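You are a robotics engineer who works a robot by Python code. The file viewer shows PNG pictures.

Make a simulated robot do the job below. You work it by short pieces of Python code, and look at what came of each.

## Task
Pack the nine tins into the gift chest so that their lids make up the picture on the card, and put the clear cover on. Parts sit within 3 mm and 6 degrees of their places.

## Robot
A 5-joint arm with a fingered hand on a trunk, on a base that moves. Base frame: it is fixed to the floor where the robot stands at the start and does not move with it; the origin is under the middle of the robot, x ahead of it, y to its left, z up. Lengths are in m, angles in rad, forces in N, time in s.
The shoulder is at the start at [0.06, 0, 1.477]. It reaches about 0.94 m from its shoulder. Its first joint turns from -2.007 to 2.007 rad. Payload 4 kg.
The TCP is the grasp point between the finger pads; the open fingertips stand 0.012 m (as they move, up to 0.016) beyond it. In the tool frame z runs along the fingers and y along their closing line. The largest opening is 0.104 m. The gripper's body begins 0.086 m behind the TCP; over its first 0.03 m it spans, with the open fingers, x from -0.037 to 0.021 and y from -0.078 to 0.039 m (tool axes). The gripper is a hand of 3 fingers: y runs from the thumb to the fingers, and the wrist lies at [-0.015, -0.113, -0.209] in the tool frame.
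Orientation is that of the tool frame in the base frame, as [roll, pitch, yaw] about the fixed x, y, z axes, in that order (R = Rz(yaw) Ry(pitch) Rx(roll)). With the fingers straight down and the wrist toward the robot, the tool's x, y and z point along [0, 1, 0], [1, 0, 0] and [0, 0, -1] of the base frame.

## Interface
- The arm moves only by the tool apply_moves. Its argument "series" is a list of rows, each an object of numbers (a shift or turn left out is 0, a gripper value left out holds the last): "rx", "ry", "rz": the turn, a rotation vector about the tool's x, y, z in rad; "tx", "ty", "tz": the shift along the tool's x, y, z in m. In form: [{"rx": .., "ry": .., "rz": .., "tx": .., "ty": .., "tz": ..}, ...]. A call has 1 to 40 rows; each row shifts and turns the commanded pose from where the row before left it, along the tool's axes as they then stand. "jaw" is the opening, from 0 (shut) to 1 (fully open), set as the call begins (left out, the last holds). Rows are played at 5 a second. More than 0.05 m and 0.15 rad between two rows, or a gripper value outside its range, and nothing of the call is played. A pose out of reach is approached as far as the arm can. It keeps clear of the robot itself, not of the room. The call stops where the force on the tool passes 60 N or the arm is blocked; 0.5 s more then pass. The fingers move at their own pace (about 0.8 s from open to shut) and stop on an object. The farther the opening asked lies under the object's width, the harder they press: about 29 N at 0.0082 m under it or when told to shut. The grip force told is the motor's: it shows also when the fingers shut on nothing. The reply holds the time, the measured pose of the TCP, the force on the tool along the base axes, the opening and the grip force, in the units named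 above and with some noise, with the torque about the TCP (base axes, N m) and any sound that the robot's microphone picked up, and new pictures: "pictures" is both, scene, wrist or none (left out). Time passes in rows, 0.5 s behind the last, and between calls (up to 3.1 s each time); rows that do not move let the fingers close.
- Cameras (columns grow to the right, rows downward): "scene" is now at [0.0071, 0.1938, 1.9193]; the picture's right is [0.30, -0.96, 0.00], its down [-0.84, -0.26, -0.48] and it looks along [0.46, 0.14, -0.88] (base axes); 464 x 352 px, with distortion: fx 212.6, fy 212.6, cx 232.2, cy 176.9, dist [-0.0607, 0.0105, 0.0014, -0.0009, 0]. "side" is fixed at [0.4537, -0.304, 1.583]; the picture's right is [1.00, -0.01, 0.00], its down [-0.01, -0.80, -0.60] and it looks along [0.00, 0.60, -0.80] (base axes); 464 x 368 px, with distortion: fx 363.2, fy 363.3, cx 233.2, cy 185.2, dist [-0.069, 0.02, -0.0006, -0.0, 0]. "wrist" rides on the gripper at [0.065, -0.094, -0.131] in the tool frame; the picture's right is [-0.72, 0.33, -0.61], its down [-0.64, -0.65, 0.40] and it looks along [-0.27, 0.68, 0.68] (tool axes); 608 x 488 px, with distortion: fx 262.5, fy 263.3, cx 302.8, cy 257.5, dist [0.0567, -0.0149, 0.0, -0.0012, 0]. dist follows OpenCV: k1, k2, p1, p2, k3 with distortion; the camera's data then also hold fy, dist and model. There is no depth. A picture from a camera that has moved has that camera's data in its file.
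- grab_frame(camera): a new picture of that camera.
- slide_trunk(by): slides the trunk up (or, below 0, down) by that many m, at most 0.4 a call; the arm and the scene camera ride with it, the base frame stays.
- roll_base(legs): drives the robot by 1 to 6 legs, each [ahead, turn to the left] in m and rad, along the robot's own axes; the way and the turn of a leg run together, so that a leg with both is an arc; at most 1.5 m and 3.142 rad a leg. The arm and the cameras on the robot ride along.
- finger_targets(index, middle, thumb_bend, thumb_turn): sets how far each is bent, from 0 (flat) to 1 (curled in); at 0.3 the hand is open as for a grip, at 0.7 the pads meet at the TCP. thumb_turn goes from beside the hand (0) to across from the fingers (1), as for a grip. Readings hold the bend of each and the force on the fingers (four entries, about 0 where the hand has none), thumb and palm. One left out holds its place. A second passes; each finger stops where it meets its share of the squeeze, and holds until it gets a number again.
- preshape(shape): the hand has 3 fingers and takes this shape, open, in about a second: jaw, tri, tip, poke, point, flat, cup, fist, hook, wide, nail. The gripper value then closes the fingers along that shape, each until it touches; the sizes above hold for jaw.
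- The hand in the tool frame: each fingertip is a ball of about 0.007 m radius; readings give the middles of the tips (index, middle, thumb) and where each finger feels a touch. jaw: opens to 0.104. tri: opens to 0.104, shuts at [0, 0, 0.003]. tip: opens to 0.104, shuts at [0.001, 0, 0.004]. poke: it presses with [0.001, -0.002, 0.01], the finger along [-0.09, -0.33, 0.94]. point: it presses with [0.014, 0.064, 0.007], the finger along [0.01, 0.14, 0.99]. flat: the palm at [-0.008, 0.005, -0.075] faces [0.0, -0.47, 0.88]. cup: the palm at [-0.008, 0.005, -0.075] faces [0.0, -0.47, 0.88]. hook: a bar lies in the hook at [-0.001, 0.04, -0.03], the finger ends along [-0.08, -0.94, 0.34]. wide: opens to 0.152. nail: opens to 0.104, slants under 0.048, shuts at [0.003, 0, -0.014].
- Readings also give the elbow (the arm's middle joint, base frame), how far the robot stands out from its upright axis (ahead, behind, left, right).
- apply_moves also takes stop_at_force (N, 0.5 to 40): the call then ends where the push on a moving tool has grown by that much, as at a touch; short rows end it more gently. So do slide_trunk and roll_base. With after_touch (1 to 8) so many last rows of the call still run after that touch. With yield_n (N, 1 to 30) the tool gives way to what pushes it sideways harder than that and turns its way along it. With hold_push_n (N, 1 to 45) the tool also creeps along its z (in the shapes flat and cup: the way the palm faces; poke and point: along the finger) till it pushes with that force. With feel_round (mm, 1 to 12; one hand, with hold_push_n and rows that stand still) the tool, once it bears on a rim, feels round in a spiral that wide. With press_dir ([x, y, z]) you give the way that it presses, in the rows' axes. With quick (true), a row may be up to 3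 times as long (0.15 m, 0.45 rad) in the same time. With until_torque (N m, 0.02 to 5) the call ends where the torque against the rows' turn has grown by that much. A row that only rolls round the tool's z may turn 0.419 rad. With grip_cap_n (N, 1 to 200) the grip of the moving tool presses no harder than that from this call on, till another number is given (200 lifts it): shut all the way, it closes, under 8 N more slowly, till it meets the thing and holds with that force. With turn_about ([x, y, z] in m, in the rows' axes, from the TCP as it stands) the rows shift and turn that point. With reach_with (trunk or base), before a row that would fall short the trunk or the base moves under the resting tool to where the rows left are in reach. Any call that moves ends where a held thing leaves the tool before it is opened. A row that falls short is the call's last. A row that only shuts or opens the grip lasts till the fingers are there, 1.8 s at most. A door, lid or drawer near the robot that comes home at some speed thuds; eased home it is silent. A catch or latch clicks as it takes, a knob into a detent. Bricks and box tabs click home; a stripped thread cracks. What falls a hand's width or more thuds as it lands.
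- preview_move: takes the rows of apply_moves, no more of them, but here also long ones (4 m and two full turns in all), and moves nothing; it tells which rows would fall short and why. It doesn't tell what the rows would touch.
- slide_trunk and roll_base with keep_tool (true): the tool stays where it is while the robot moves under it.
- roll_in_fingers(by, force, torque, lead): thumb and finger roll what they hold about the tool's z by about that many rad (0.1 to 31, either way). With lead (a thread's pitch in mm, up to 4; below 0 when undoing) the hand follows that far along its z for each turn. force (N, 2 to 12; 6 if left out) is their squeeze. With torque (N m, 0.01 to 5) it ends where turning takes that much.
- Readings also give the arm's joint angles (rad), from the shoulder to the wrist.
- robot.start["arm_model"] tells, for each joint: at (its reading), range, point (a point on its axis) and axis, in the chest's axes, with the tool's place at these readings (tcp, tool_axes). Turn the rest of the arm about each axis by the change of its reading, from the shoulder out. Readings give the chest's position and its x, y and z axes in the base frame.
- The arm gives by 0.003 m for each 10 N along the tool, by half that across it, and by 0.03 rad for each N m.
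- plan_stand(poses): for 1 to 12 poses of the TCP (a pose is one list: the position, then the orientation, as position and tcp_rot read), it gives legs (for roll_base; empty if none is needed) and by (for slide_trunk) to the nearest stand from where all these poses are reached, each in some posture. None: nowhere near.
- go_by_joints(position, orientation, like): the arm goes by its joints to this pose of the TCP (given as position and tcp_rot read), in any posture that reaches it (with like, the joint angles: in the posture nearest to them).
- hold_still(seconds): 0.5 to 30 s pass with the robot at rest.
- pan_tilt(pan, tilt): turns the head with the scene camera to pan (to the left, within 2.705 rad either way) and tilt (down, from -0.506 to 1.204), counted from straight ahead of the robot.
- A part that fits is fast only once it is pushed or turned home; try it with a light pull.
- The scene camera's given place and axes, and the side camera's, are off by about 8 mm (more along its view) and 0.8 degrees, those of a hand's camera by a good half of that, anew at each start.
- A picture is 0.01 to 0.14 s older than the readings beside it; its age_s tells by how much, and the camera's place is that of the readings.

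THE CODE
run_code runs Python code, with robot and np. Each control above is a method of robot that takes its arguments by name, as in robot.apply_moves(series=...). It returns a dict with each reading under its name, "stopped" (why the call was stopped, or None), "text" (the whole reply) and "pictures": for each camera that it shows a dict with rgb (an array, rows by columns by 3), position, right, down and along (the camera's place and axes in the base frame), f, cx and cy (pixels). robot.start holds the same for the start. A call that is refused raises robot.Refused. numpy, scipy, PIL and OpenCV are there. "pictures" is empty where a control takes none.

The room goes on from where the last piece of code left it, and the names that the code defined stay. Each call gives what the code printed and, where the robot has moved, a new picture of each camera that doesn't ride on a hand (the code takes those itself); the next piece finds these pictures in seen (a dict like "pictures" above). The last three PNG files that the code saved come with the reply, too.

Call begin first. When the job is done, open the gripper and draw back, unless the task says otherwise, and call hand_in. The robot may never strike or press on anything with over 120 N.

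Request:
begin()

```text
The code runs in /workdir/runs/start0.
time_s: 0.0
position: [0.1179, 0.2849, 1.0285]
tcp_rot: [-2.143, 0.026, -0.217]
force: [0.1, -0.1, -0.3]
torque: [-0.01, -0.03, -0.03]
grip_width: 0.1037
gripper_force: 0.1
shape: jaw
bend: [0.3, 0.3, 0.3, 0.97]
finger forces: [0.1, 0.0, 0.0, 0.0, 0.0, 0.0]
fingertips: [[0.0059, 0.0581, 0.0036], [-0.0106, 0.0589, 0.0043], [-0.0004, -0.0593, 0.0026]]
joint angles: [1.714, 2.491, 0.0, 2.475, 0.0, -1.47, 0.077]
elbow: [0.0341, -0.1709, 1.1828]
trunk travel left (down, up): [-0.99, 0.0]
robot x, y, heading: [-0.0039, 0.0026, -0.003]
stands out: [0.286, 0.286, 0.328, 0.326]
chest position: [0.0003, 0.0005, 1.4759]
chest axes: [[1.0, 0.0, 0.0], [0.0, 1.0, -0.0001], [0.0, 0.0001, 1.0]]
head pan, tilt: [0.3, 1.068]
at 0 s; pictures: scene, side
```

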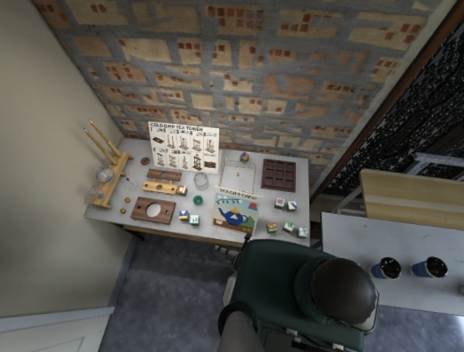

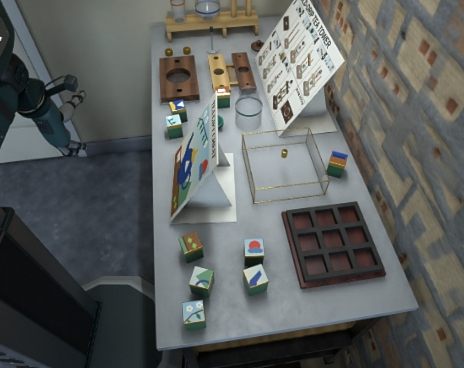

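```python
from PIL import Image
import cv2, json
print(robot.start.keys())
for k,v in robot.start.items():
    if k not in('pictures','text'): print(k, v)
for n,p in robot.start['pictures'].items():
    print(n,{k:v for k,v in p.items() if k!='rgb'})
def up(rgb,name,s=3,box=None):
    im=Image.fromarray(np.asarray(rgb).astype(np.uint8))
    if box: im=im.crop(box)
    im=im.resize((int(im.width*s),int(im.height*s)),Image.BICUBIC); im.save(name)
up(robot.start['pictures']['scene']['rgb'],'a.png',5,(70,100,330,260))
up(robot.start['pictures']['side']['rgb'],'b.png',4,(130,60,430,350))
w=robot.grab_frame(camera='wrist')
print(w.keys())
```

```text
dict_keys(['stopped', 'text', 'time_s', 'position', 'tcp_rot', 'force', 'torque', 'grip_width', 'gripper_force', 'shape', 'bend', 'finger forces', 'fingertips', 'joint angles', 'elbow', 'trunk travel left (down, up)', 'robot x, y, heading', 'stands out', 'chest position', 'chest axes', 'head pan, tilt', 'pictures', 'arm_model'])
stopped None
time_s 0.0
position [0.1179, 0.2849, 1.0285]
tcp_rot [-2.143, 0.026, -0.217]
force [0.1, -0.1, -0.3]
torque [-0.01, -0.03, -0.03]
grip_width 0.1037
gripper_force 0.1
shape jaw
bend [0.3, 0.3, 0.3, 0.97]
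finger forces [0.1, 0.0, 0.0, 0.0, 0.0, 0.0]
fingertips [[0.0059, 0.0581, 0.0036], [-0.0106, 0.0589, 0.0043], [-0.0004, -0.0593, 0.0026]]
joint angles [1.714, 2.491, 0.0, 2.475, 0.0, -1.47, 0.077]
elbow [0.0341, -0.1709, 1.1828]
trunk travel left (down, up) [-0.99, 0.0]
robot x, y, heading [-0.0039, 0.0026, -0.003]
stands out [0.286, 0.286, 0.328, 0.326]
chest position [0.0003, 0.0005, 1.4759]
chest axes [[1.0, 0.0, 0.0], [0.0, 1.0, -0.0001], [0.0, 0.0001, 1.0]]
head pan, tilt [0.3, 1.068]
arm_model {'at': [1.71426, 2.49111, 0.0, 2.4747, 0.0, -1.46957, 0.07645], 'range': [[-1.95477, 1.95477], [-0.31416, 2.70526], [0.0, 0.0], [0.03491, 2.56563], [0.0, 0.0], [-2.00713, 2.00713], [-3.00197, 3.00197]], 'point': [[0.06, -0.0001, -0.0999], [0.06, -0.0001, 0.0001], [0.0512, -0.0611, -0.081], [0.0349, -0.174, -0.2927], [0.0519, -0.056, -0.3004], [0.0853, 0.175, -0.2399], [0.0888, 0.1991, -0.3055]], 'axis': [[0.0, 0.0001, -1.0], [0.9897, -0.143, 0.0], [0.0, 0.0, 0.0], [0.9897, -0.143, 0.0], [0.0, 0.0, 0.0], [0.9897, -0.143, 0.0], [0.0497, 0.3438, -0.9377]], 'slides': [False, False, False, False, False, False, False], 'tcp': [0.1192, 0.285, -0.4487], 'tool_axes': [[0.9766, -0.2135, -0.0266], [-0.1373, -0.5234, -0.841], [0.1657, 0.8249, -0.5404]]}
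scene {'position': array([0.0071, 0.1938, 1.9193]), 'right': array([ 2.960e-01, -9.552e-01,  1.000e-04]), 'down': array([-0.8373, -0.2595, -0.4811]), 'along': array([ 0.4596,  0.1424, -0.8766]), 'f': 212.6, 'cx': 232.2, 'cy': 176.9, 'fy': 212.6, 'dist': array([-0.0607,  0.0105,  0.0014, -0.0009,  0.    ]), 'model': 'radial', 'age_s': 0.045}
wrist {'position': array([0.1731, 0.2109, 1.1779]), 'right': array([-0.8488, -0.523 ,  0.0766]), 'down': array([-0.469 ,  0.812 ,  0.3473]), 'along': array([-0.2437,  0.2588, -0.9346]), 'f': 262.5, 'cx': 302.8, 'cy': 257.5, 'fy': 263.3, 'dist': array([ 0.0567, -0.0149,  0.    , -0.0012,  0.    ]), 'model': 'radial', 'age_s': 0.037}
side {'position': array([ 0.4537, -0.304 ,  1.583 ]), 'right': array([ 1.    , -0.0065,  0.    ]), 'down': array([-0.0052, -0.7996, -0.6005]), 'along': array([ 0.0039,  0.6005, -0.7996]), 'f': 363.2, 'cx': 233.2, 'cy': 185.2, 'fy': 363.3, 'dist': array([-0.069 ,  0.02  , -0.0006, -0.    ,  0.    ]), 'model': 'radial', 'age_s': 0.039}
dict_keys(['stopped', 'text', 'taken', 'pictures'])
at 0 s; pictures: a.png, b.png
```

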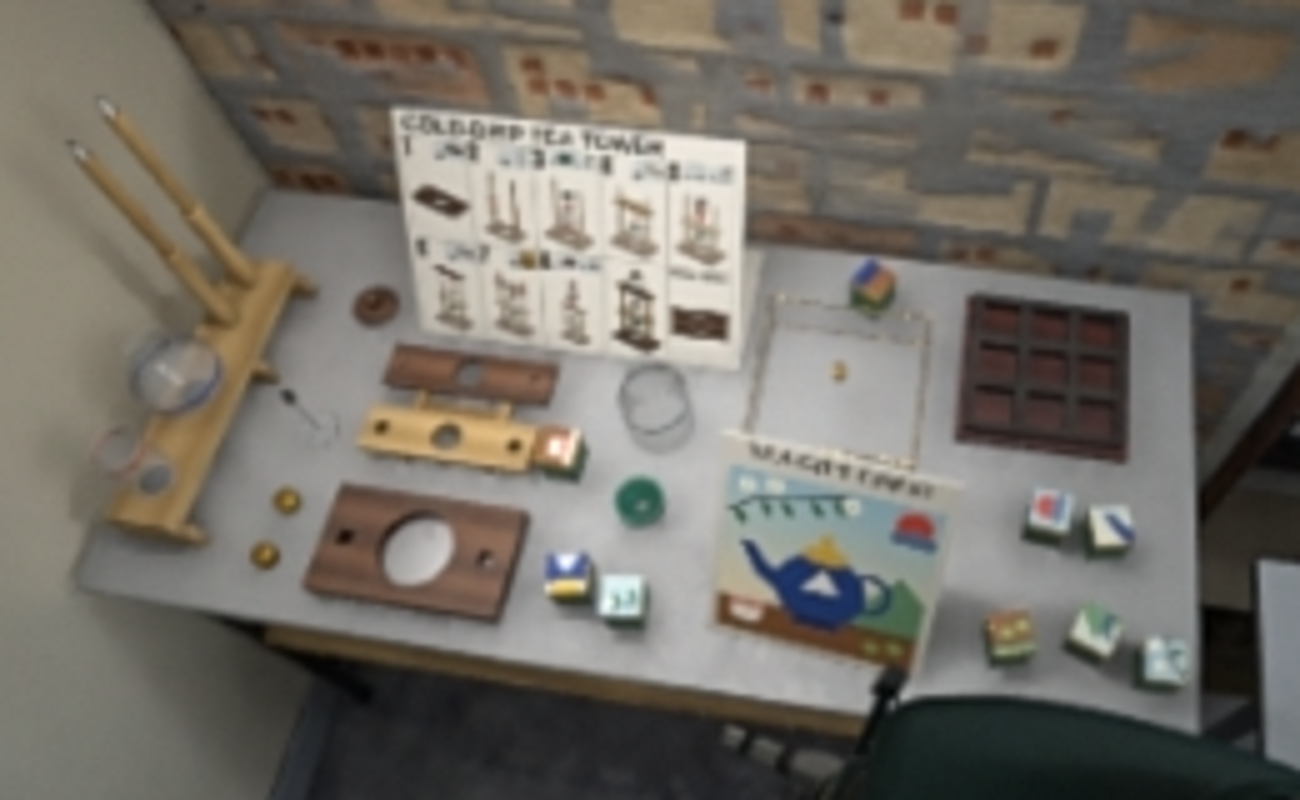

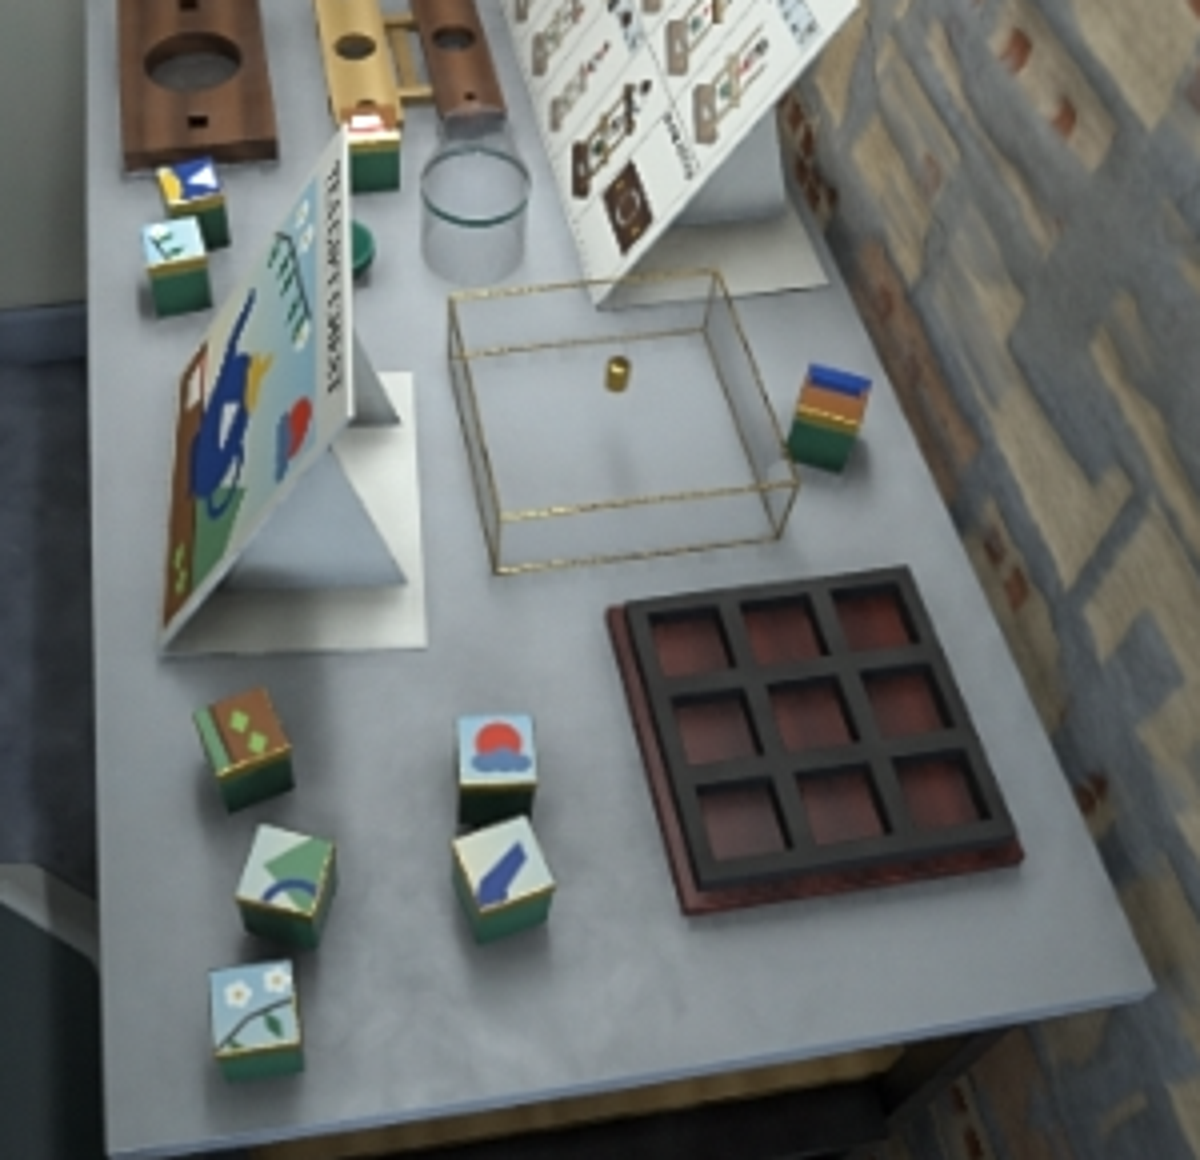

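```python
from scipy.spatial.transform import Rotation as Rot
from scipy.optimize import least_squares
np.set_printoptions(precision=4,suppress=True,linewidth=160)
def Kof(p): return np.array([[p['f'],0,p['cx']],[0,p['fy'],p['cy']],[0,0,1.]])
def Rc(p): return np.array([p['right'],p['down'],p['along']]).T
def ray(p,uv):
    n=cv2.undistortPointsIter(np.array(uv,float).reshape(-1,1,2),Kof(p),np.array(p['dist'],float),None,None,(3,50,1e-9)).reshape(-1,2)
    d=np.c_[n,np.ones(len(n))]@Rc(p).T
    return d/np.linalg.norm(d,axis=1,keepdims=True)
def proj(p,X):
    X=np.array(X,float).reshape(-1,3)
    c=(X-np.array(p['position']))@Rc(p)
    x=c[:,0]/c[:,2];y=c[:,1]/c[:,2];k1,k2,p1,p2,k3=p['dist']
    r2=x*x+y*y;k=1+k1*r2+k2*r2*r2+k3*r2**3
    xd=x*k+2*p1*x*y+p2*(r2+2*x*x);yd=y*k+p1*(r2+2*y*y)+2*p2*x*y
    return np.c_[p['f']*xd+p['cx'],p['fy']*yd+p['cy']]
def onz(p,uv,z):
    d=ray(p,uv);o=np.array(p['position']);return o+d*((z-o[2])/d[:,2])[:,None]
def tri(obs):
    A=np.zeros((3,3));b=np.zeros(3)
    for p,uv in obs:
        d=ray(p,uv)[0];M=np.eye(3)-np.outer(d,d);A+=M;b+=M@np.array(p['position'])
    X=np.linalg.solve(A,b)
    return X,[float(np.linalg.norm(proj(p,X)[0]-np.array(uv))) for p,uv in obs]
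S0=robot.start['pictures']['scene'];D0=robot.start['pictures']['side']
a=lambda u,v:(70+u/5-.5,100+v/5-.5)
b=lambda u,v:(130+u/4-.5,60+v/4-.5)
for n,pa,pb in [('sun',(1050,508),(498,748)),('spout',(1110,527),(503,863)),('leaf',(1008,632),(245,733)),('hill',(1095,628),(287,872)),('flow',(1163,660),(255,1006)),('bot',(872,278),(833,392)),('mid',(567,568),(190,182)),('top',(622,596),(173,240)),('cup',(558,443),(372,122)),('knob',(839,368),(618,365)),('tabcorner',(1190,292),(1153,988)),('chestFR',(1127,460),(683,908)),('chestFL',(957,438),(607,610)),('cardtop',(962,484),(350,420)),('cardtopL',(725,432),(345,128))]:
    print(n,tri([(S0,a(*pa)),(D0,b(*pb))]))
up(w['pictures']['wrist']['rgb'],'w.png',1.5)
```

```text
sun (array([0.5035, 0.0775, 0.8438]), [0.03473880293988996, 0.1172135245047421])
spout (array([0.5034, 0.0101, 0.8392]), [0.049820756967740784, 0.0867633229324692])
leaf (array([0.3583, 0.0915, 0.8362]), [0.054305482663903185, 0.0865461872251275])
hill (array([0.3871, 0.0057, 0.8399]), [0.06670296738375402, 0.19119676905803634])
flow (array([ 0.3739, -0.0674,  0.8411]), [0.05917659273766318, 0.17840304084789058])
bot (array([0.7424, 0.3463, 0.8391]), [0.23398691768955343, 0.5100808246957554])
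mid (array([0.286 , 0.5533, 0.8476]), [0.4634287324967795, 0.7719200872911202])
top (array([0.2773, 0.4877, 0.8471]), [0.9336641832995196, 1.6157169370636706])
cup (array([0.4218, 0.6242, 0.845 ]), [0.9033989468183456, 1.5897227877985811])
knob (array([0.5915, 0.3446, 0.8688]), [0.2505257683743992, 0.5138077853760191])
tabcorner (array([ 0.872 , -0.0459,  0.7882]), [0.7213209181205541, 2.154297290987353])
chestFR (array([ 0.6066, -0.0017,  0.8034]), [0.20623856857307662, 0.5689014803890369])
chestFL (array([0.5786, 0.1953, 0.8023]), [0.19865304109510487, 0.4210406878215137])
cardtop (array([0.4243, 0.1786, 1.0125]), [0.2004316058436874, 0.48185677266913945])
cardtopL (array([0.4135, 0.4083, 1.013 ]), [0.591875588032655, 1.1324532097021156])
at 0 s; pictures: w.png
```

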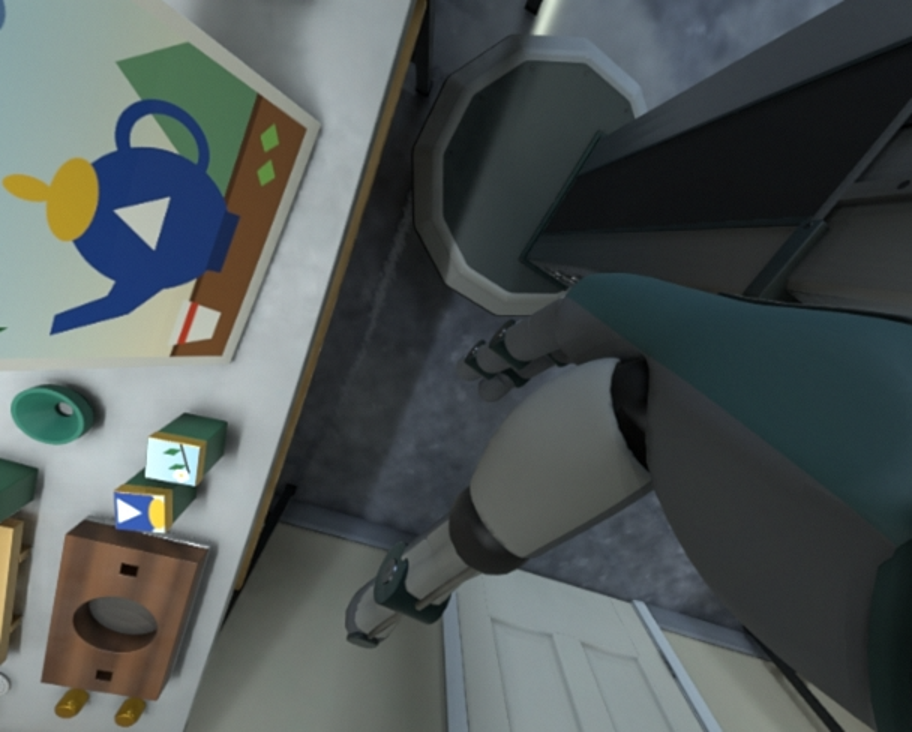

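```python
AM=robot.start['arm_model']
JI=[0,1,3,5,6]
q0=np.array(AM['at']);AX=np.array(AM['axis']);PT=np.array(AM['point'])
T0p=np.array(AM['tcp']);T0R=np.array(AM['tool_axes']).T
u_,s_,vt_=np.linalg.svd(T0R);T0R=u_@vt_
def fk(q,full=False):
    R=np.eye(3);t=np.zeros(3);pts=[]
    for i in JI:
        pts.append(R@PT[i]+t)
        Ri=Rot.from_rotvec(AX[i]/np.linalg.norm(AX[i])*(q[i]-q0[i])).as_matrix()
        ti=PT[i]-Ri@PT[i]
        t=R@ti+t;R=R@Ri
    if full: return R@T0p+t,R@T0R,pts
    return R@T0p+t,R@T0R
print(fk(np.zeros(7),True))
print('roll axis in tool',T0R.T@AX[6], 'wrist', T0R.T@(PT[5]-T0p), T0R.T@(PT[6]-T0p))
ims=[]
for pan,tilt in [(0,1.0),(1.0,1.1),(-1.0,1.1),(2.2,1.1),(-2.2,1.1)]:
    r=robot.pan_tilt(pan=pan,tilt=tilt); ims.append(r['pictures']['scene'])
look=ims
M=np.vstack([np.hstack([ims[1]['rgb'],ims[0]['rgb'],ims[2]['rgb']]),np.hstack([ims[3]['rgb'],ims[0]['rgb']*0,ims[4]['rgb']])])
up(M,'a.png',1.2)
r=robot.pan_tilt(pan=0.35,tilt=1.05)
print(r['text'])
```

```text
(array([0.0955, 0.0149, 0.9294]), array([[-0.    , -0.7986,  0.6019],
       [ 1.    , -0.0001, -0.0001],
       [ 0.0001,  0.6019,  0.7986]]), [array([ 0.06  , -0.0001, -0.0999]), array([ 0.06  , -0.0001,  0.0001]), array([ 0.0974, -0.0001,  0.3395]), array([ 0.0601, -0.0002,  0.6941]), array([ 0.0602, -0.0002,  0.7641])])
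roll axis in tool [0.     0.6018 0.7986] wrist [-0.0152 -0.1134 -0.2092] [-0.0152 -0.0713 -0.1533]
time_s: 15.0
position: [0.1179, 0.2849, 1.0285]
tcp_rot: [-2.143, 0.026, -0.217]
force: [0.4, 0.2, -0.1]
torque: [0.0, 0.0, 0.03]
grip_width: 0.1037
gripper_force: 0.0
shape: jaw
bend: [0.3, 0.3, 0.3, 0.97]
finger forces: [0.1, 0.0, 0.0, 0.0, 0.0, 0.0]
fingertips: [[0.0059, 0.0581, 0.0036], [-0.0106, 0.0589, 0.0043], [-0.0004, -0.0593, 0.0026]]
joint angles: [1.714, 2.491, 0.0, 2.475, 0.0, -1.47, 0.077]
elbow: [0.0341, -0.1709, 1.1828]
trunk travel left (down, up): [-0.99, 0.0]
robot x, y, heading: [-0.0039, 0.0026, -0.003]
stands out: [0.286, 0.286, 0.328, 0.326]
chest position: [0.0003, 0.0005, 1.4759]
chest axes: [[1.0, 0.0, 0.0], [0.0, 1.0, -0.0001], [0.0, 0.0001, 1.0]]
head pan, tilt: [0.351, 1.049]
at 15 s; pictures: scene, side, a.png
```

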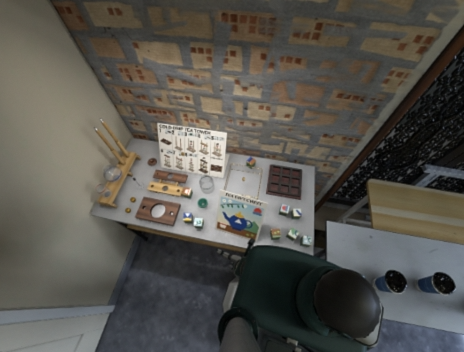

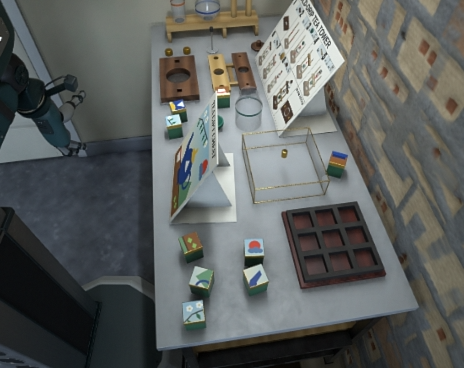

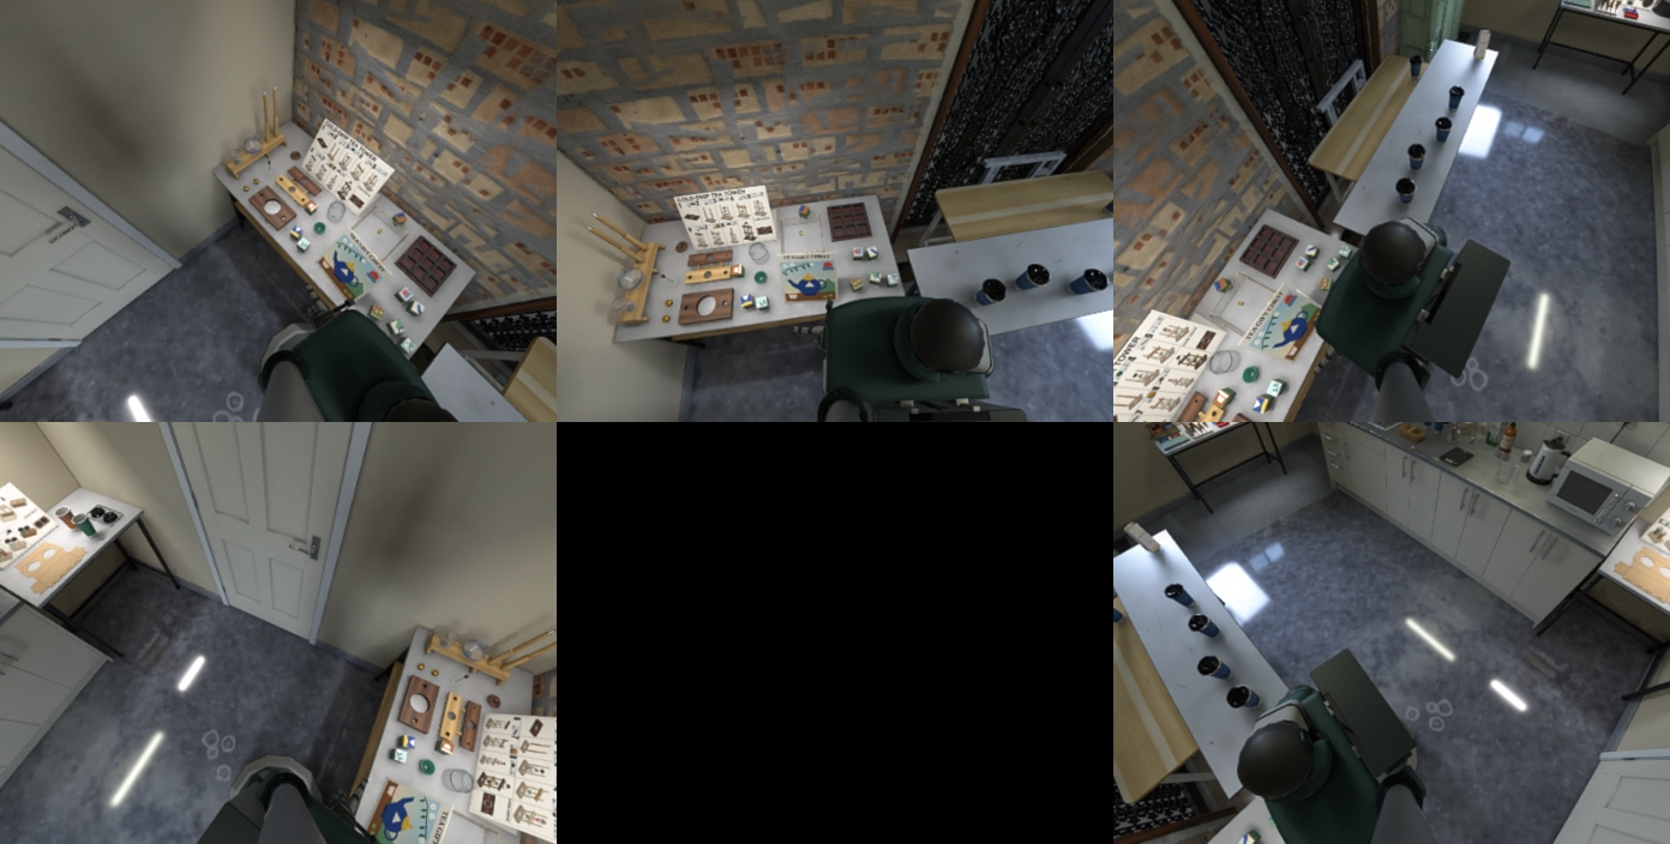

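```python
def topview(p,z,x0,x1,y0,y1,res=0.001,grid=None,interp=cv2.INTER_CUBIC):
    xs=np.arange(x1,x0,-res);ys=np.arange(y1,y0,-res)
    Y,X=np.meshgrid(ys,xs)
    P=np.c_[X.ravel(),Y.ravel(),np.full(X.size,z)]
    uv=proj(p,P).astype(np.float32)
    c=(P-np.array(p['position']))@Rc(p)
    bad=(c[:,2]<=0.01)|(np.hypot(c[:,0],c[:,1])>1.7*c[:,2])
    uv[bad]=-10
    im=cv2.remap(np.asarray(p['rgb']).astype(np.uint8),uv[:,0].reshape(X.shape),uv[:,1].reshape(X.shape),interp)
    im=np.ascontiguousarray(im)
    if grid:
        for x in np.arange(np.ceil(x0/grid)*grid,x1,grid):
            r=int(round((x1-x)/res));cv2.line(im,(0,r),(12,r),(255,255,0),1);cv2.putText(im,'%.2f'%x,(14,r+4),0,0.4,(255,255,0),1)
            for y in np.arange(np.ceil(y0/grid)*grid,y1,grid):
                cv2.drawMarker(im,(int(round((y1-y)/res)),r),(255,255,0),0,5,1)
        for y in np.arange(np.ceil(y0/grid)*grid,y1,grid):
            c=int(round((y1-y)/res));cv2.line(im,(c,0),(c,12),(255,255,0),1);cv2.putText(im,'%.2f'%y,(c-14,24),0,0.4,(255,255,0),1)
    return im
Image.fromarray(topview(D0,0.84,0.15,0.9,-0.2,0.8,0.00075,0.1)).save('a.png')
Image.fromarray(topview(look[0],0.795,-0.2,1.0,-0.9,1.2,0.0016,0.1)).save('b.png')
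print(tri([(look[2],((1333-1113)/1.2,223/1.2)),(look[0],((907-557)/1.2,250/1.2))]))
```

```text
(array([ 0.4934, -0.1568,  0.8301]), [2.7797036531249515, 2.8292450895891306])
at 15 s; pictures: a.png, b.png
```

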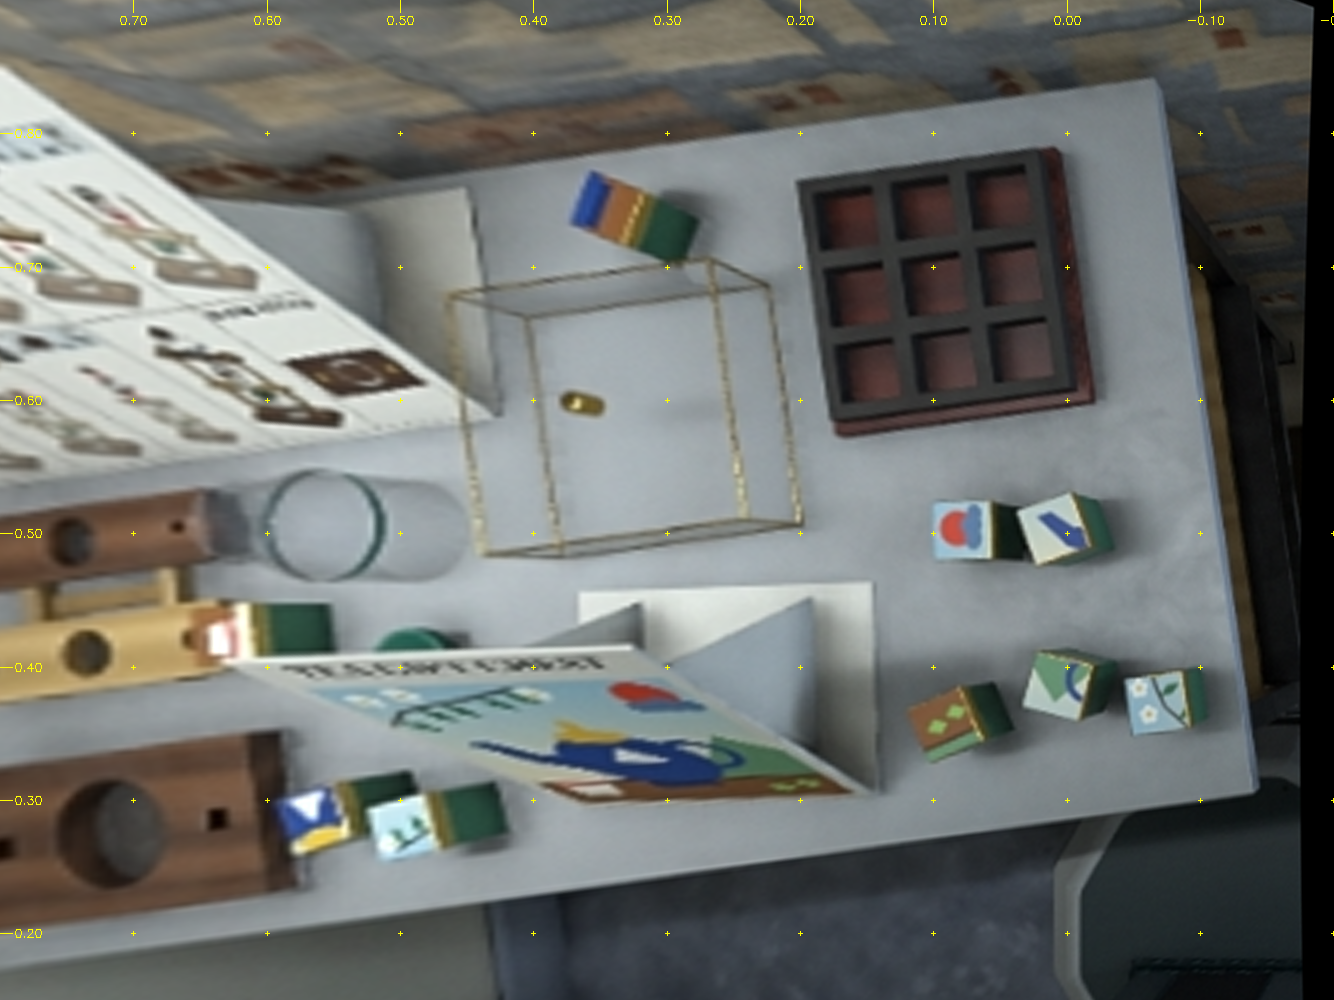

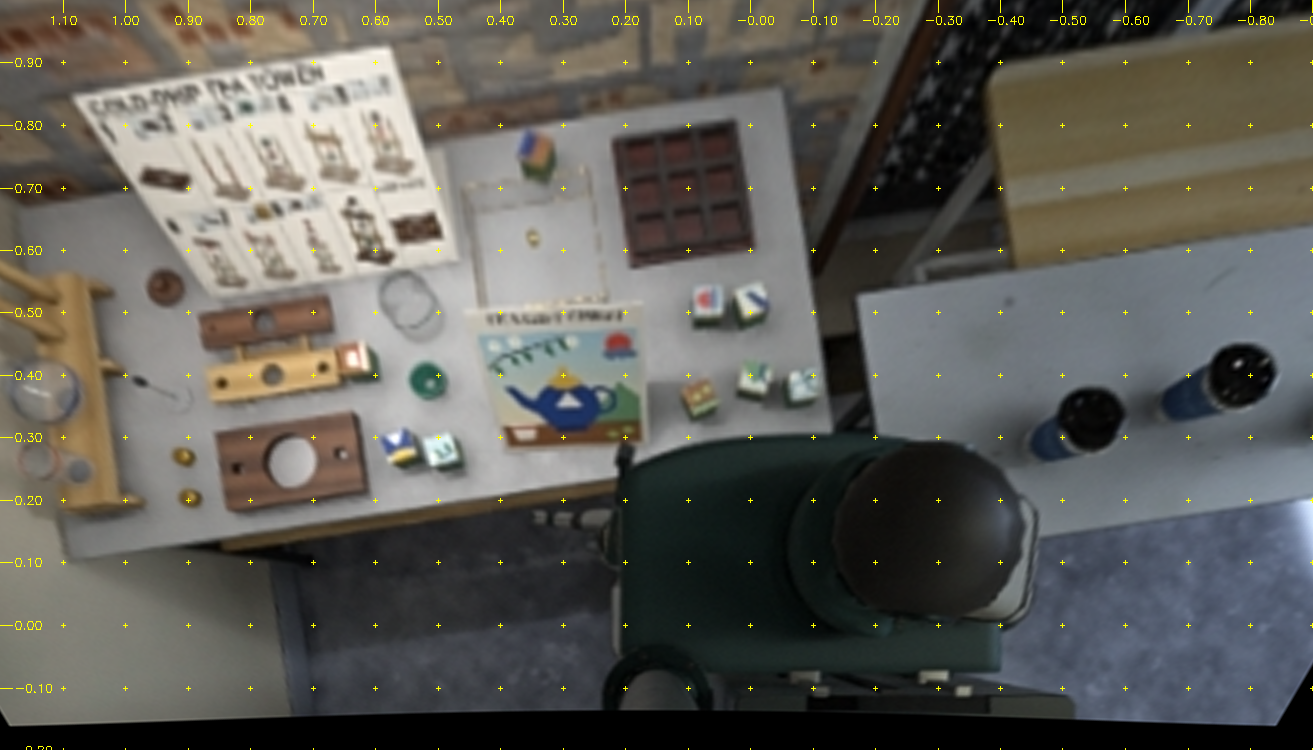

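```python
Rz=lambda a:Rot.from_rotvec([0,0,a]).as_matrix()
Ry=lambda a:Rot.from_rotvec([0,a,0]).as_matrix()
Rx=lambda a:Rot.from_rotvec([a,0,0]).as_matrix()
d2r=np.pi/180
P00,R00,pts00=fk(np.zeros(7),True)
WT=R00.T@(pts00[3]-P00)      # wrist in tool frame
AT=R00.T@np.array([0,0,1.])  # roll axis in tool frame
SH=np.array([0.06,0,0.0001])
U=pts00[2]-pts00[1];F=pts00[3]-pts00[2]
L1=np.hypot(U[0],U[2]);L2=np.hypot(F[0],F[2]);a1=np.arctan2(U[0],U[2]);a2=np.arctan2(F[0],F[2])
RNG=np.array(AM['range'])
last=r
def upd(r):
    global last; last=r; return r
def chest(r=None):
    r=r or last
    return np.array(r['chest position']),np.array(r['chest axes']).T
def pose(r=None):
    r=r or last
    return np.array(r['position']),Rot.from_euler('xyz',r['tcp_rot']).as_matrix()
def ik(p,th,q7,ch=None):
    """TCP position (base), pitch of roll axis, roll -> q, R (base); forward family"""
    cp,cR=ch or chest()
    pl=cR.T@(np.array(p)-cp)-SH
    Rl=Ry(th)@Rz(q7)@R00
    w=Rl@WT
    rho=np.hypot(pl[0],pl[1])
    al=np.arctan2(pl[1],pl[0])+np.arcsin(np.clip(w[1]/rho,-1,1))
    pw=Rz(-al)@pl+w
    D=np.hypot(pw[0],pw[2])
    c=(D*D-L1*L1-L2*L2)/(2*L1*L2)
    ok=abs(c)<=1
    e=np.arccos(np.clip(c,-1,1))
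    s=np.arctan2(pw[0],pw[2])
    if s<-1.5: s+=2*np.pi
    s-=np.arctan2(L2*np.sin(e),L1+L2*np.cos(e))
    q=np.zeros(7);q[0]=-al;q[1]=s-a1;q[3]=e+a1-a2;q[5]=th-q[1]-q[3];q[6]=q7
    ok=ok and all(RNG[i,0]<=q[i]<=RNG[i,1] for i in JI)
    return q,cR@Rz(al)@Rl,ok
TH0=np.pi-np.arctan2(AT[1],AT[2])
def fkb(q,ch=None):
    cp,cR=ch or chest();p,R,pts=fk(q,True);return cp+cR@p,cR@R,[cp+cR@x for x in pts]
q,R,ok=ik([0.40,0,1.10],TH0,0);print(q,ok);print(R);print(fkb(q))
qs=np.array(last['joint angles'])
for s in np.linspace(0,1,11):
    p,R_,pts=fkb(qs+(q-qs)*s);print(round(s,1),p,'elbow',pts[2],'wrist',pts[3])
```

```text
[ 0.0459  0.8903  0.      2.5292  0.     -0.9238  0.    ] True
[[ 0.046   0.9989 -0.    ]
 [ 0.9989 -0.046  -0.0002]
 [-0.0002  0.     -1.    ]]
(array([ 0.4   , -0.0001,  1.1   ]), array([[ 0.046 ,  0.9989,  0.    ],
       [ 0.9989, -0.046 ,  0.    ],
       [ 0.    , -0.    , -1.    ]]), [array([0.0603, 0.0004, 1.376 ]), array([0.0603, 0.0004, 1.476 ]), array([ 0.3474, -0.0128,  1.6604]), array([ 0.286 , -0.01  ,  1.3092]), array([ 0.3281, -0.0119,  1.2533])])
0.0 [0.1194 0.2854 1.0272] elbow [ 0.0352 -0.1736  1.1832] wrist [0.0855 0.1754 1.2361]
0.1 [0.0725 0.2295 0.9938] elbow [ 0.0655 -0.2197  1.215 ] wrist [0.0571 0.1367 1.2129]
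0.2 [0.0464 0.1639 0.9692] elbow [ 0.1093 -0.2539  1.2534] wrist [0.0427 0.0917 1.1964]
0.3 [0.043  0.0954 0.9539] elbow [ 0.1621 -0.2723  1.2975] wrist [0.0436 0.0452 1.187 ]
0.4 [0.0619 0.0312 0.9482] elbow [ 0.2183 -0.2731  1.3462] wrist [0.0593 0.0022 1.1848]
0.5 [ 0.1004 -0.0222  0.9519] elbow [ 0.2722 -0.2559  1.3982] wrist [ 0.0878 -0.0329  1.1897]
0.6 [ 0.1544 -0.0595  0.965 ] elbow [ 0.3179 -0.2225  1.4522] wrist [ 0.1261 -0.0565  1.2017]
0.7 [ 0.218  -0.0768  0.9869] elbow [ 0.3509 -0.1763  1.5068] wrist [ 0.1697 -0.0661  1.2202]
0.8 [ 0.2846 -0.0722  1.0173] elbow [ 0.3676 -0.1222  1.5606] wrist [ 0.2139 -0.0609  1.2447]
0.9 [ 0.3474 -0.0458  1.0553] elbow [ 0.3663 -0.0657  1.6123] wrist [ 0.2542 -0.0415  1.2747]
1.0 [ 0.4    -0.0001  1.1   ] elbow [ 0.3474 -0.0128  1.6604] wrist [ 0.286  -0.01    1.3092]
at 15 s; pictures: none, as the robot has not moved
```

```python
def eul(R): return [float(x) for x in Rot.from_matrix(R).as_euler('xyz')]
q,R,ok=ik([0.40,0,1.10],TH0,0)
try:
    r=upd(robot.go_by_joints(position=[0.40,0,1.10],orientation=eul(R),like=[float(x) for x in q]))
    print(r['text'])
except robot.Refused as e: print('refused',e)
w=robot.grab_frame(camera='wrist')['pictures']['wrist'];up(w['rgb'],'w.png',2)
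```

```text
refused it found no way there; nothing moved
at 15 s; pictures: scene, side, w.png
```

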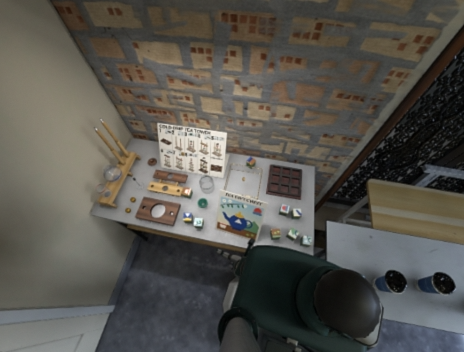

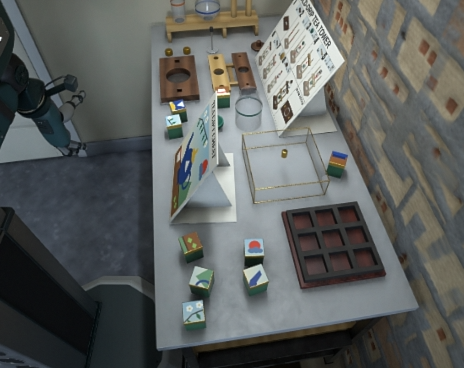

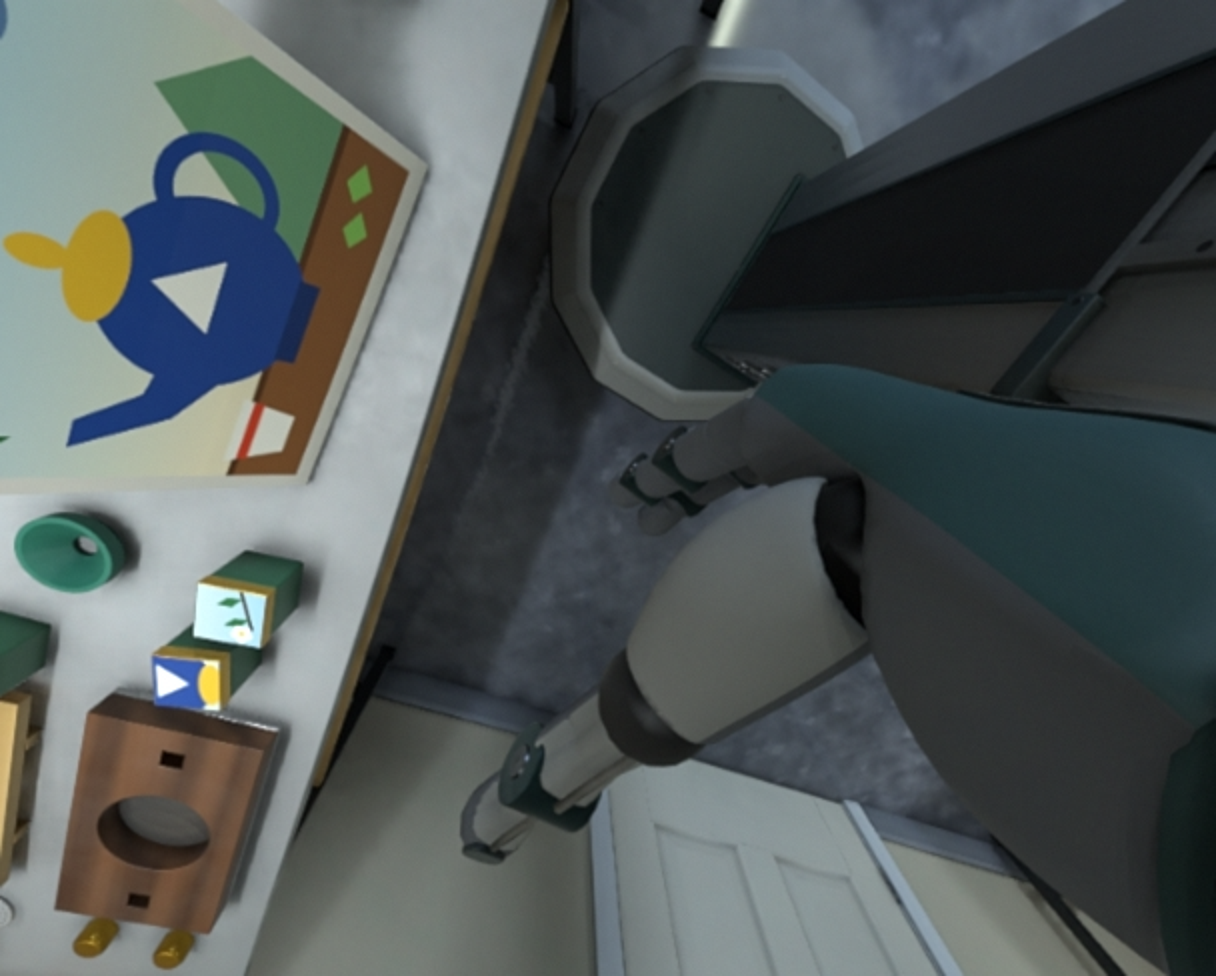

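```python
def mkrows(p0,R0,poses):
    rows=[]
    for p,R in poses:
        t=R0.T@(np.array(p)-p0);rv=Rot.from_matrix(R0.T@R).as_rotvec()
        rows.append(dict(tx=float(t[0]),ty=float(t[1]),tz=float(t[2]),rx=float(rv[0]),ry=float(rv[1]),rz=float(rv[2])))
        p0,R0=np.array(p),R
    return rows
qs=np.array(last['joint angles'])
poses=[fkb(qs+(q-qs)*s)[:2] for s in np.linspace(0,1,31)[1:]]
rows=mkrows(*pose(),poses)
pv=robot.preview_move(series=rows);print(pv)
```

```text
{'stopped': None, 'text': "would fall short: row 15, 16, 17, 18, 19, 20, 21, 22, 23, 24, 25, 26, 27, 28, 29, 30 (row 15: the arm would meet the robot's body; short by 0.022 m and 0.07 rad; another posture of the arm reaches the last pose; with reach_with the robot looks for a place from which the rows are in reach)\nfingertips at the last pose, as now bent (base frame): [[0.46, 0.004, 1.096], [0.46, -0.013, 1.095], [0.343, 0.003, 1.097]]", 'would fall short': "row 15, 16, 17, 18, 19, 20, 21, 22, 23, 24, 25, 26, 27, 28, 29, 30 (row 15: the arm would meet the robot's body; short by 0.022 m and 0.07 rad; another posture of the arm reaches the last pose; with reach_with the robot looks for a place from which the rows are in reach)", 'fingertips at the last pose, as now bent (base frame)': [[0.46, 0.004, 1.096], [0.46, -0.013, 1.095], [0.343, 0.003, 1.097]], 'pictures': {}}
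at 15 s; pictures: scene, side
```

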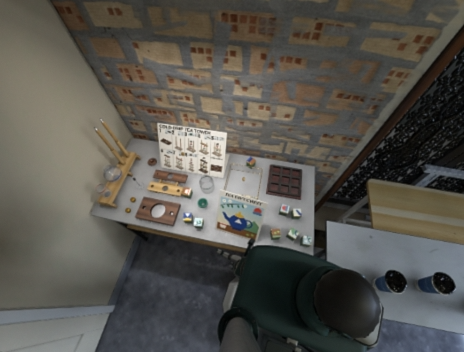

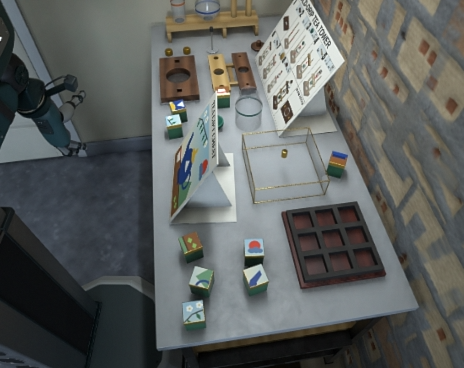

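```python
import re
def qpath(qlist,n):
    out=[]
    for a_,b_,k in zip(qlist[:-1],qlist[1:],n):
        out+= [np.array(a_)+(np.array(b_)-np.array(a_))*s for s in np.linspace(0,1,k+1)[1:]]
    return out
def pvq(Q):
    rows=mkrows(*pose(),[fkb(x)[:2] for x in Q])
    t=robot.preview_move(series=rows)['text'].split('\n')[0]
    m=re.search(r'\(row (\d+)',t)
    return t,(Q[int(m.group(1))-1] if m else None)
for q1 in [1.2,0.6,0.0,-0.6,-1.1]:
    qa=[1.714,2.3,0,1.7,0,-1.2,0];qb=[q1,2.3,0,1.3,0,-1.1,0];qc=[q1,0.7,0,2.3,0,-0.5,0]
    t,qq=pvq(qpath([qs,qa,qb,qc],[5,12,23]));print(q1,t[-200:],qq)
for p in [[0.40,0,1.0],[0.40,0,0.9],[0.40,0,0.82],[0.6,0,0.9]]:
    print(p,ik(p,TH0,0)[0::2])
```

```text
1.2 every row is in reach None
0.6 every row is in reach None
0.0 every row is in reach None
-0.6 every row is in reach None
-1.1 w 19: the arm would meet the robot's body; short by 0.024 m and 0.0 rad; another posture of the arm reaches the last pose; with reach_with the robot looks for a place from which the rows are in reach) [-1.1     2.1609  0.      1.387   0.     -1.0478  0.    ]
[0.4, 0, 1.0] (array([ 0.0459,  1.245 ,  0.    ,  2.3079,  0.    , -1.0572,  0.    ]), True)
[0.4, 0, 0.9] (array([ 0.0459,  1.5461,  0.    ,  2.0266,  0.    , -1.0769,  0.    ]), True)
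[0.4, 0, 0.82] (array([ 0.0459,  1.7713,  0.    ,  1.757 ,  0.    , -1.0325,  0.    ]), True)
[0.6, 0, 0.9] (array([ 0.0289,  1.5212,  0.    ,  1.4838,  0.    , -0.5092,  0.    ]), True)
at 15 s; pictures: scene, side
```

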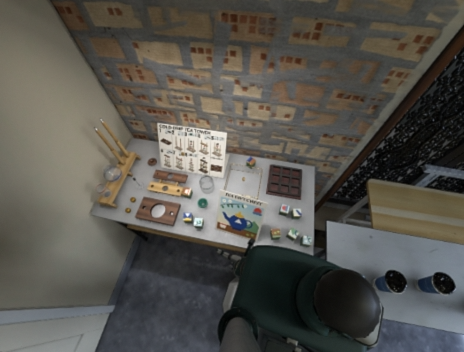

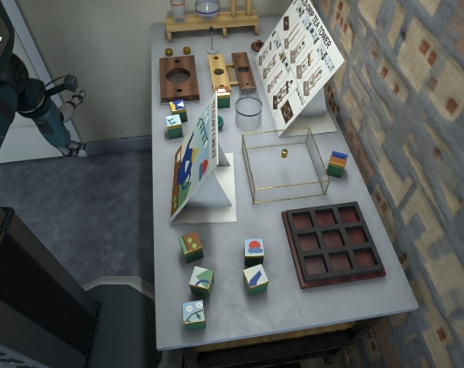

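```python
def qplane(q1,r,z,th,q7=0):
    cp,cR=chest()
    p=cp+SH+Rz(-q1)@np.array([r,0.0152,0])+np.array([0,0,z-cp[2]])
    Rl=Ry(th)@Rz(q7)@R00;w=Rl@WT
    pw=np.array([r,0,z-cp[2]])+w
    D=np.hypot(pw[0],pw[2]);e=np.arccos((D*D-L1*L1-L2*L2)/(2*L1*L2))
    s=np.arctan2(pw[0],pw[2])%(2*np.pi)-np.arctan2(L2*np.sin(e),L1+L2*np.cos(e))
    q=np.zeros(7);q[0]=q1;q[1]=s-a1;q[3]=e+a1-a2;q[5]=th-q[1]-q[3];q[6]=q7
    return q
qt=ik([0.40,0,1.05],TH0,0)[0]
for q1b in [1.714,1.5,1.3]:
  for zz in [0.98,0.93]:
    W=[qs,qplane(1.6,-0.05,zz-0.02,3.0),qplane(q1b,0.17,zz,2.6),qplane(0.9,0.27,zz+0.03,2.5),qt]
    Q=qpath(W,[9,9,10,12])
    t,qq=pvq(Q);print(q1b,zz,t[-220:],qq)
print(np.array(W))
```

```text
1.714 0.98 every row is in reach None
1.714 0.93 every row is in reach None
1.5 0.98 every row is in reach None
1.5 0.93 every row is in reach None
1.3 0.98 every row is in reach None
1.3 0.93 every row is in reach None
[[ 1.714   2.491   0.      2.475   0.     -1.47    0.077 ]
 [ 1.6     2.0611  0.      2.3676  0.     -1.4287  0.    ]
 [ 1.3     1.6846  0.      2.3545  0.     -1.4392  0.    ]
 [ 0.9     1.4632  0.      2.3254  0.     -1.2886  0.    ]
 [ 0.0459  1.0765  0.      2.4268  0.     -1.0075  0.    ]]
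at 15 s; pictures: scene, side
```

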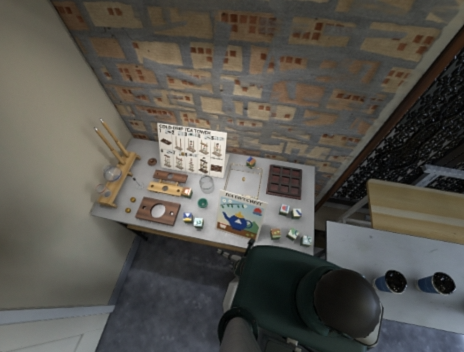

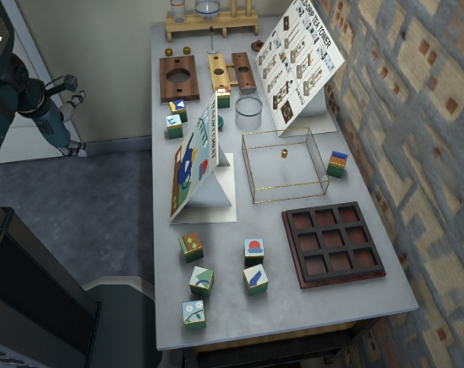

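```python
W=[qs,qplane(1.6,-0.05,0.96,3.0),qplane(1.4,0.17,0.98,2.6),qplane(0.9,0.27,1.01,2.5),qt]
Q=qpath(W,[12,9,8,11])
poses=[fkb(x)[:2] for x in Q]
print(np.array([p for p,_ in poses])[::3])
rows=mkrows(*pose(),poses)
print(max(np.linalg.norm([x['tx'],x['ty'],x['tz']]) for x in rows),max(np.linalg.norm([x['rx'],x['ry'],x['rz']]) for x in rows))
t=robot.preview_move(series=rows)['text'];print(t)
if t.startswith('every'):
    r=upd(robot.apply_moves(series=rows,pictures='wrist'));print(r['text'])
    up(r['pictures']['wrist']['rgb'],'w.png',2)
    print(qt, fkb(np.array(r['joint angles']))[0])
```

```text
[[ 0.114   0.2674  1.0172]
 [ 0.0996  0.211   0.9918]
 [ 0.0883  0.1518  0.9737]
 [ 0.0803  0.0909  0.963 ]
 [ 0.0757  0.0258  0.9576]
 [ 0.0783 -0.047   0.9573]
 [ 0.0907 -0.1187  0.9675]
 [ 0.1173 -0.1738  0.9825]
 [ 0.1642 -0.1946  0.992 ]
 [ 0.22   -0.2024  1.005 ]
 [ 0.2788 -0.1804  1.0159]
 [ 0.3314 -0.1345  1.0258]
 [ 0.3733 -0.0735  1.0372]
 [ 0.4    -0.      1.05  ]]
0.026909531279305763 0.07764358919323824
every row is in reach
fingertips at the last pose, as now bent (base frame): [[0.46, 0.004, 1.046], [0.46, -0.013, 1.045], [0.343, 0.003, 1.047]]
time_s: 17.8
position: [0.0773, 0.0591, 0.9597]
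tcp_rot: [-2.611, 0.003, -0.036]
force: [-0.2, 0.3, 0.0]
torque: [0.0, -0.01, 0.0]
grip_width: 0.1037
gripper_force: 0.1
shape: jaw
bend: [0.3, 0.3, 0.3, 0.97]
finger forces: [0.0, 0.0, 0.0, 0.0, 0.1, 0.1]
fingertips: [[0.0059, 0.0581, 0.0036], [-0.0106, 0.0589, 0.0043], [-0.0004, -0.0593, 0.0026]]
joint angles: [1.634, 2.014, 0.0, 2.52, 0.0, -1.51, -0.026]
elbow: [0.041, -0.2896, 1.2981]
out of reach, approached as far as the arm can: row 12 (row 12: the arm can't take that pose from this posture; short by 0.01 m and 0.017 rad)
joints allow a turn about the tool's z of: [0.0, 0.0]
trunk travel left (down, up): [-0.99, 0.0]
robot x, y, heading: [-0.0039, 0.0026, -0.003]
stands out: [0.286, 0.286, 0.326, 0.357]
chest position: [-0.0, 0.0006, 1.4759]
chest axes: [[1.0, 0.0, 0.0002], [0.0, 1.0, -0.0002], [-0.0002, 0.0002, 1.0]]
head pan, tilt: [0.351, 1.049]
[ 0.0459  1.0765  0.      2.4268  0.     -1.0075  0.    ] [0.0781 0.0591 0.9591]
at 18 s; pictures: scene, side, w.png
```

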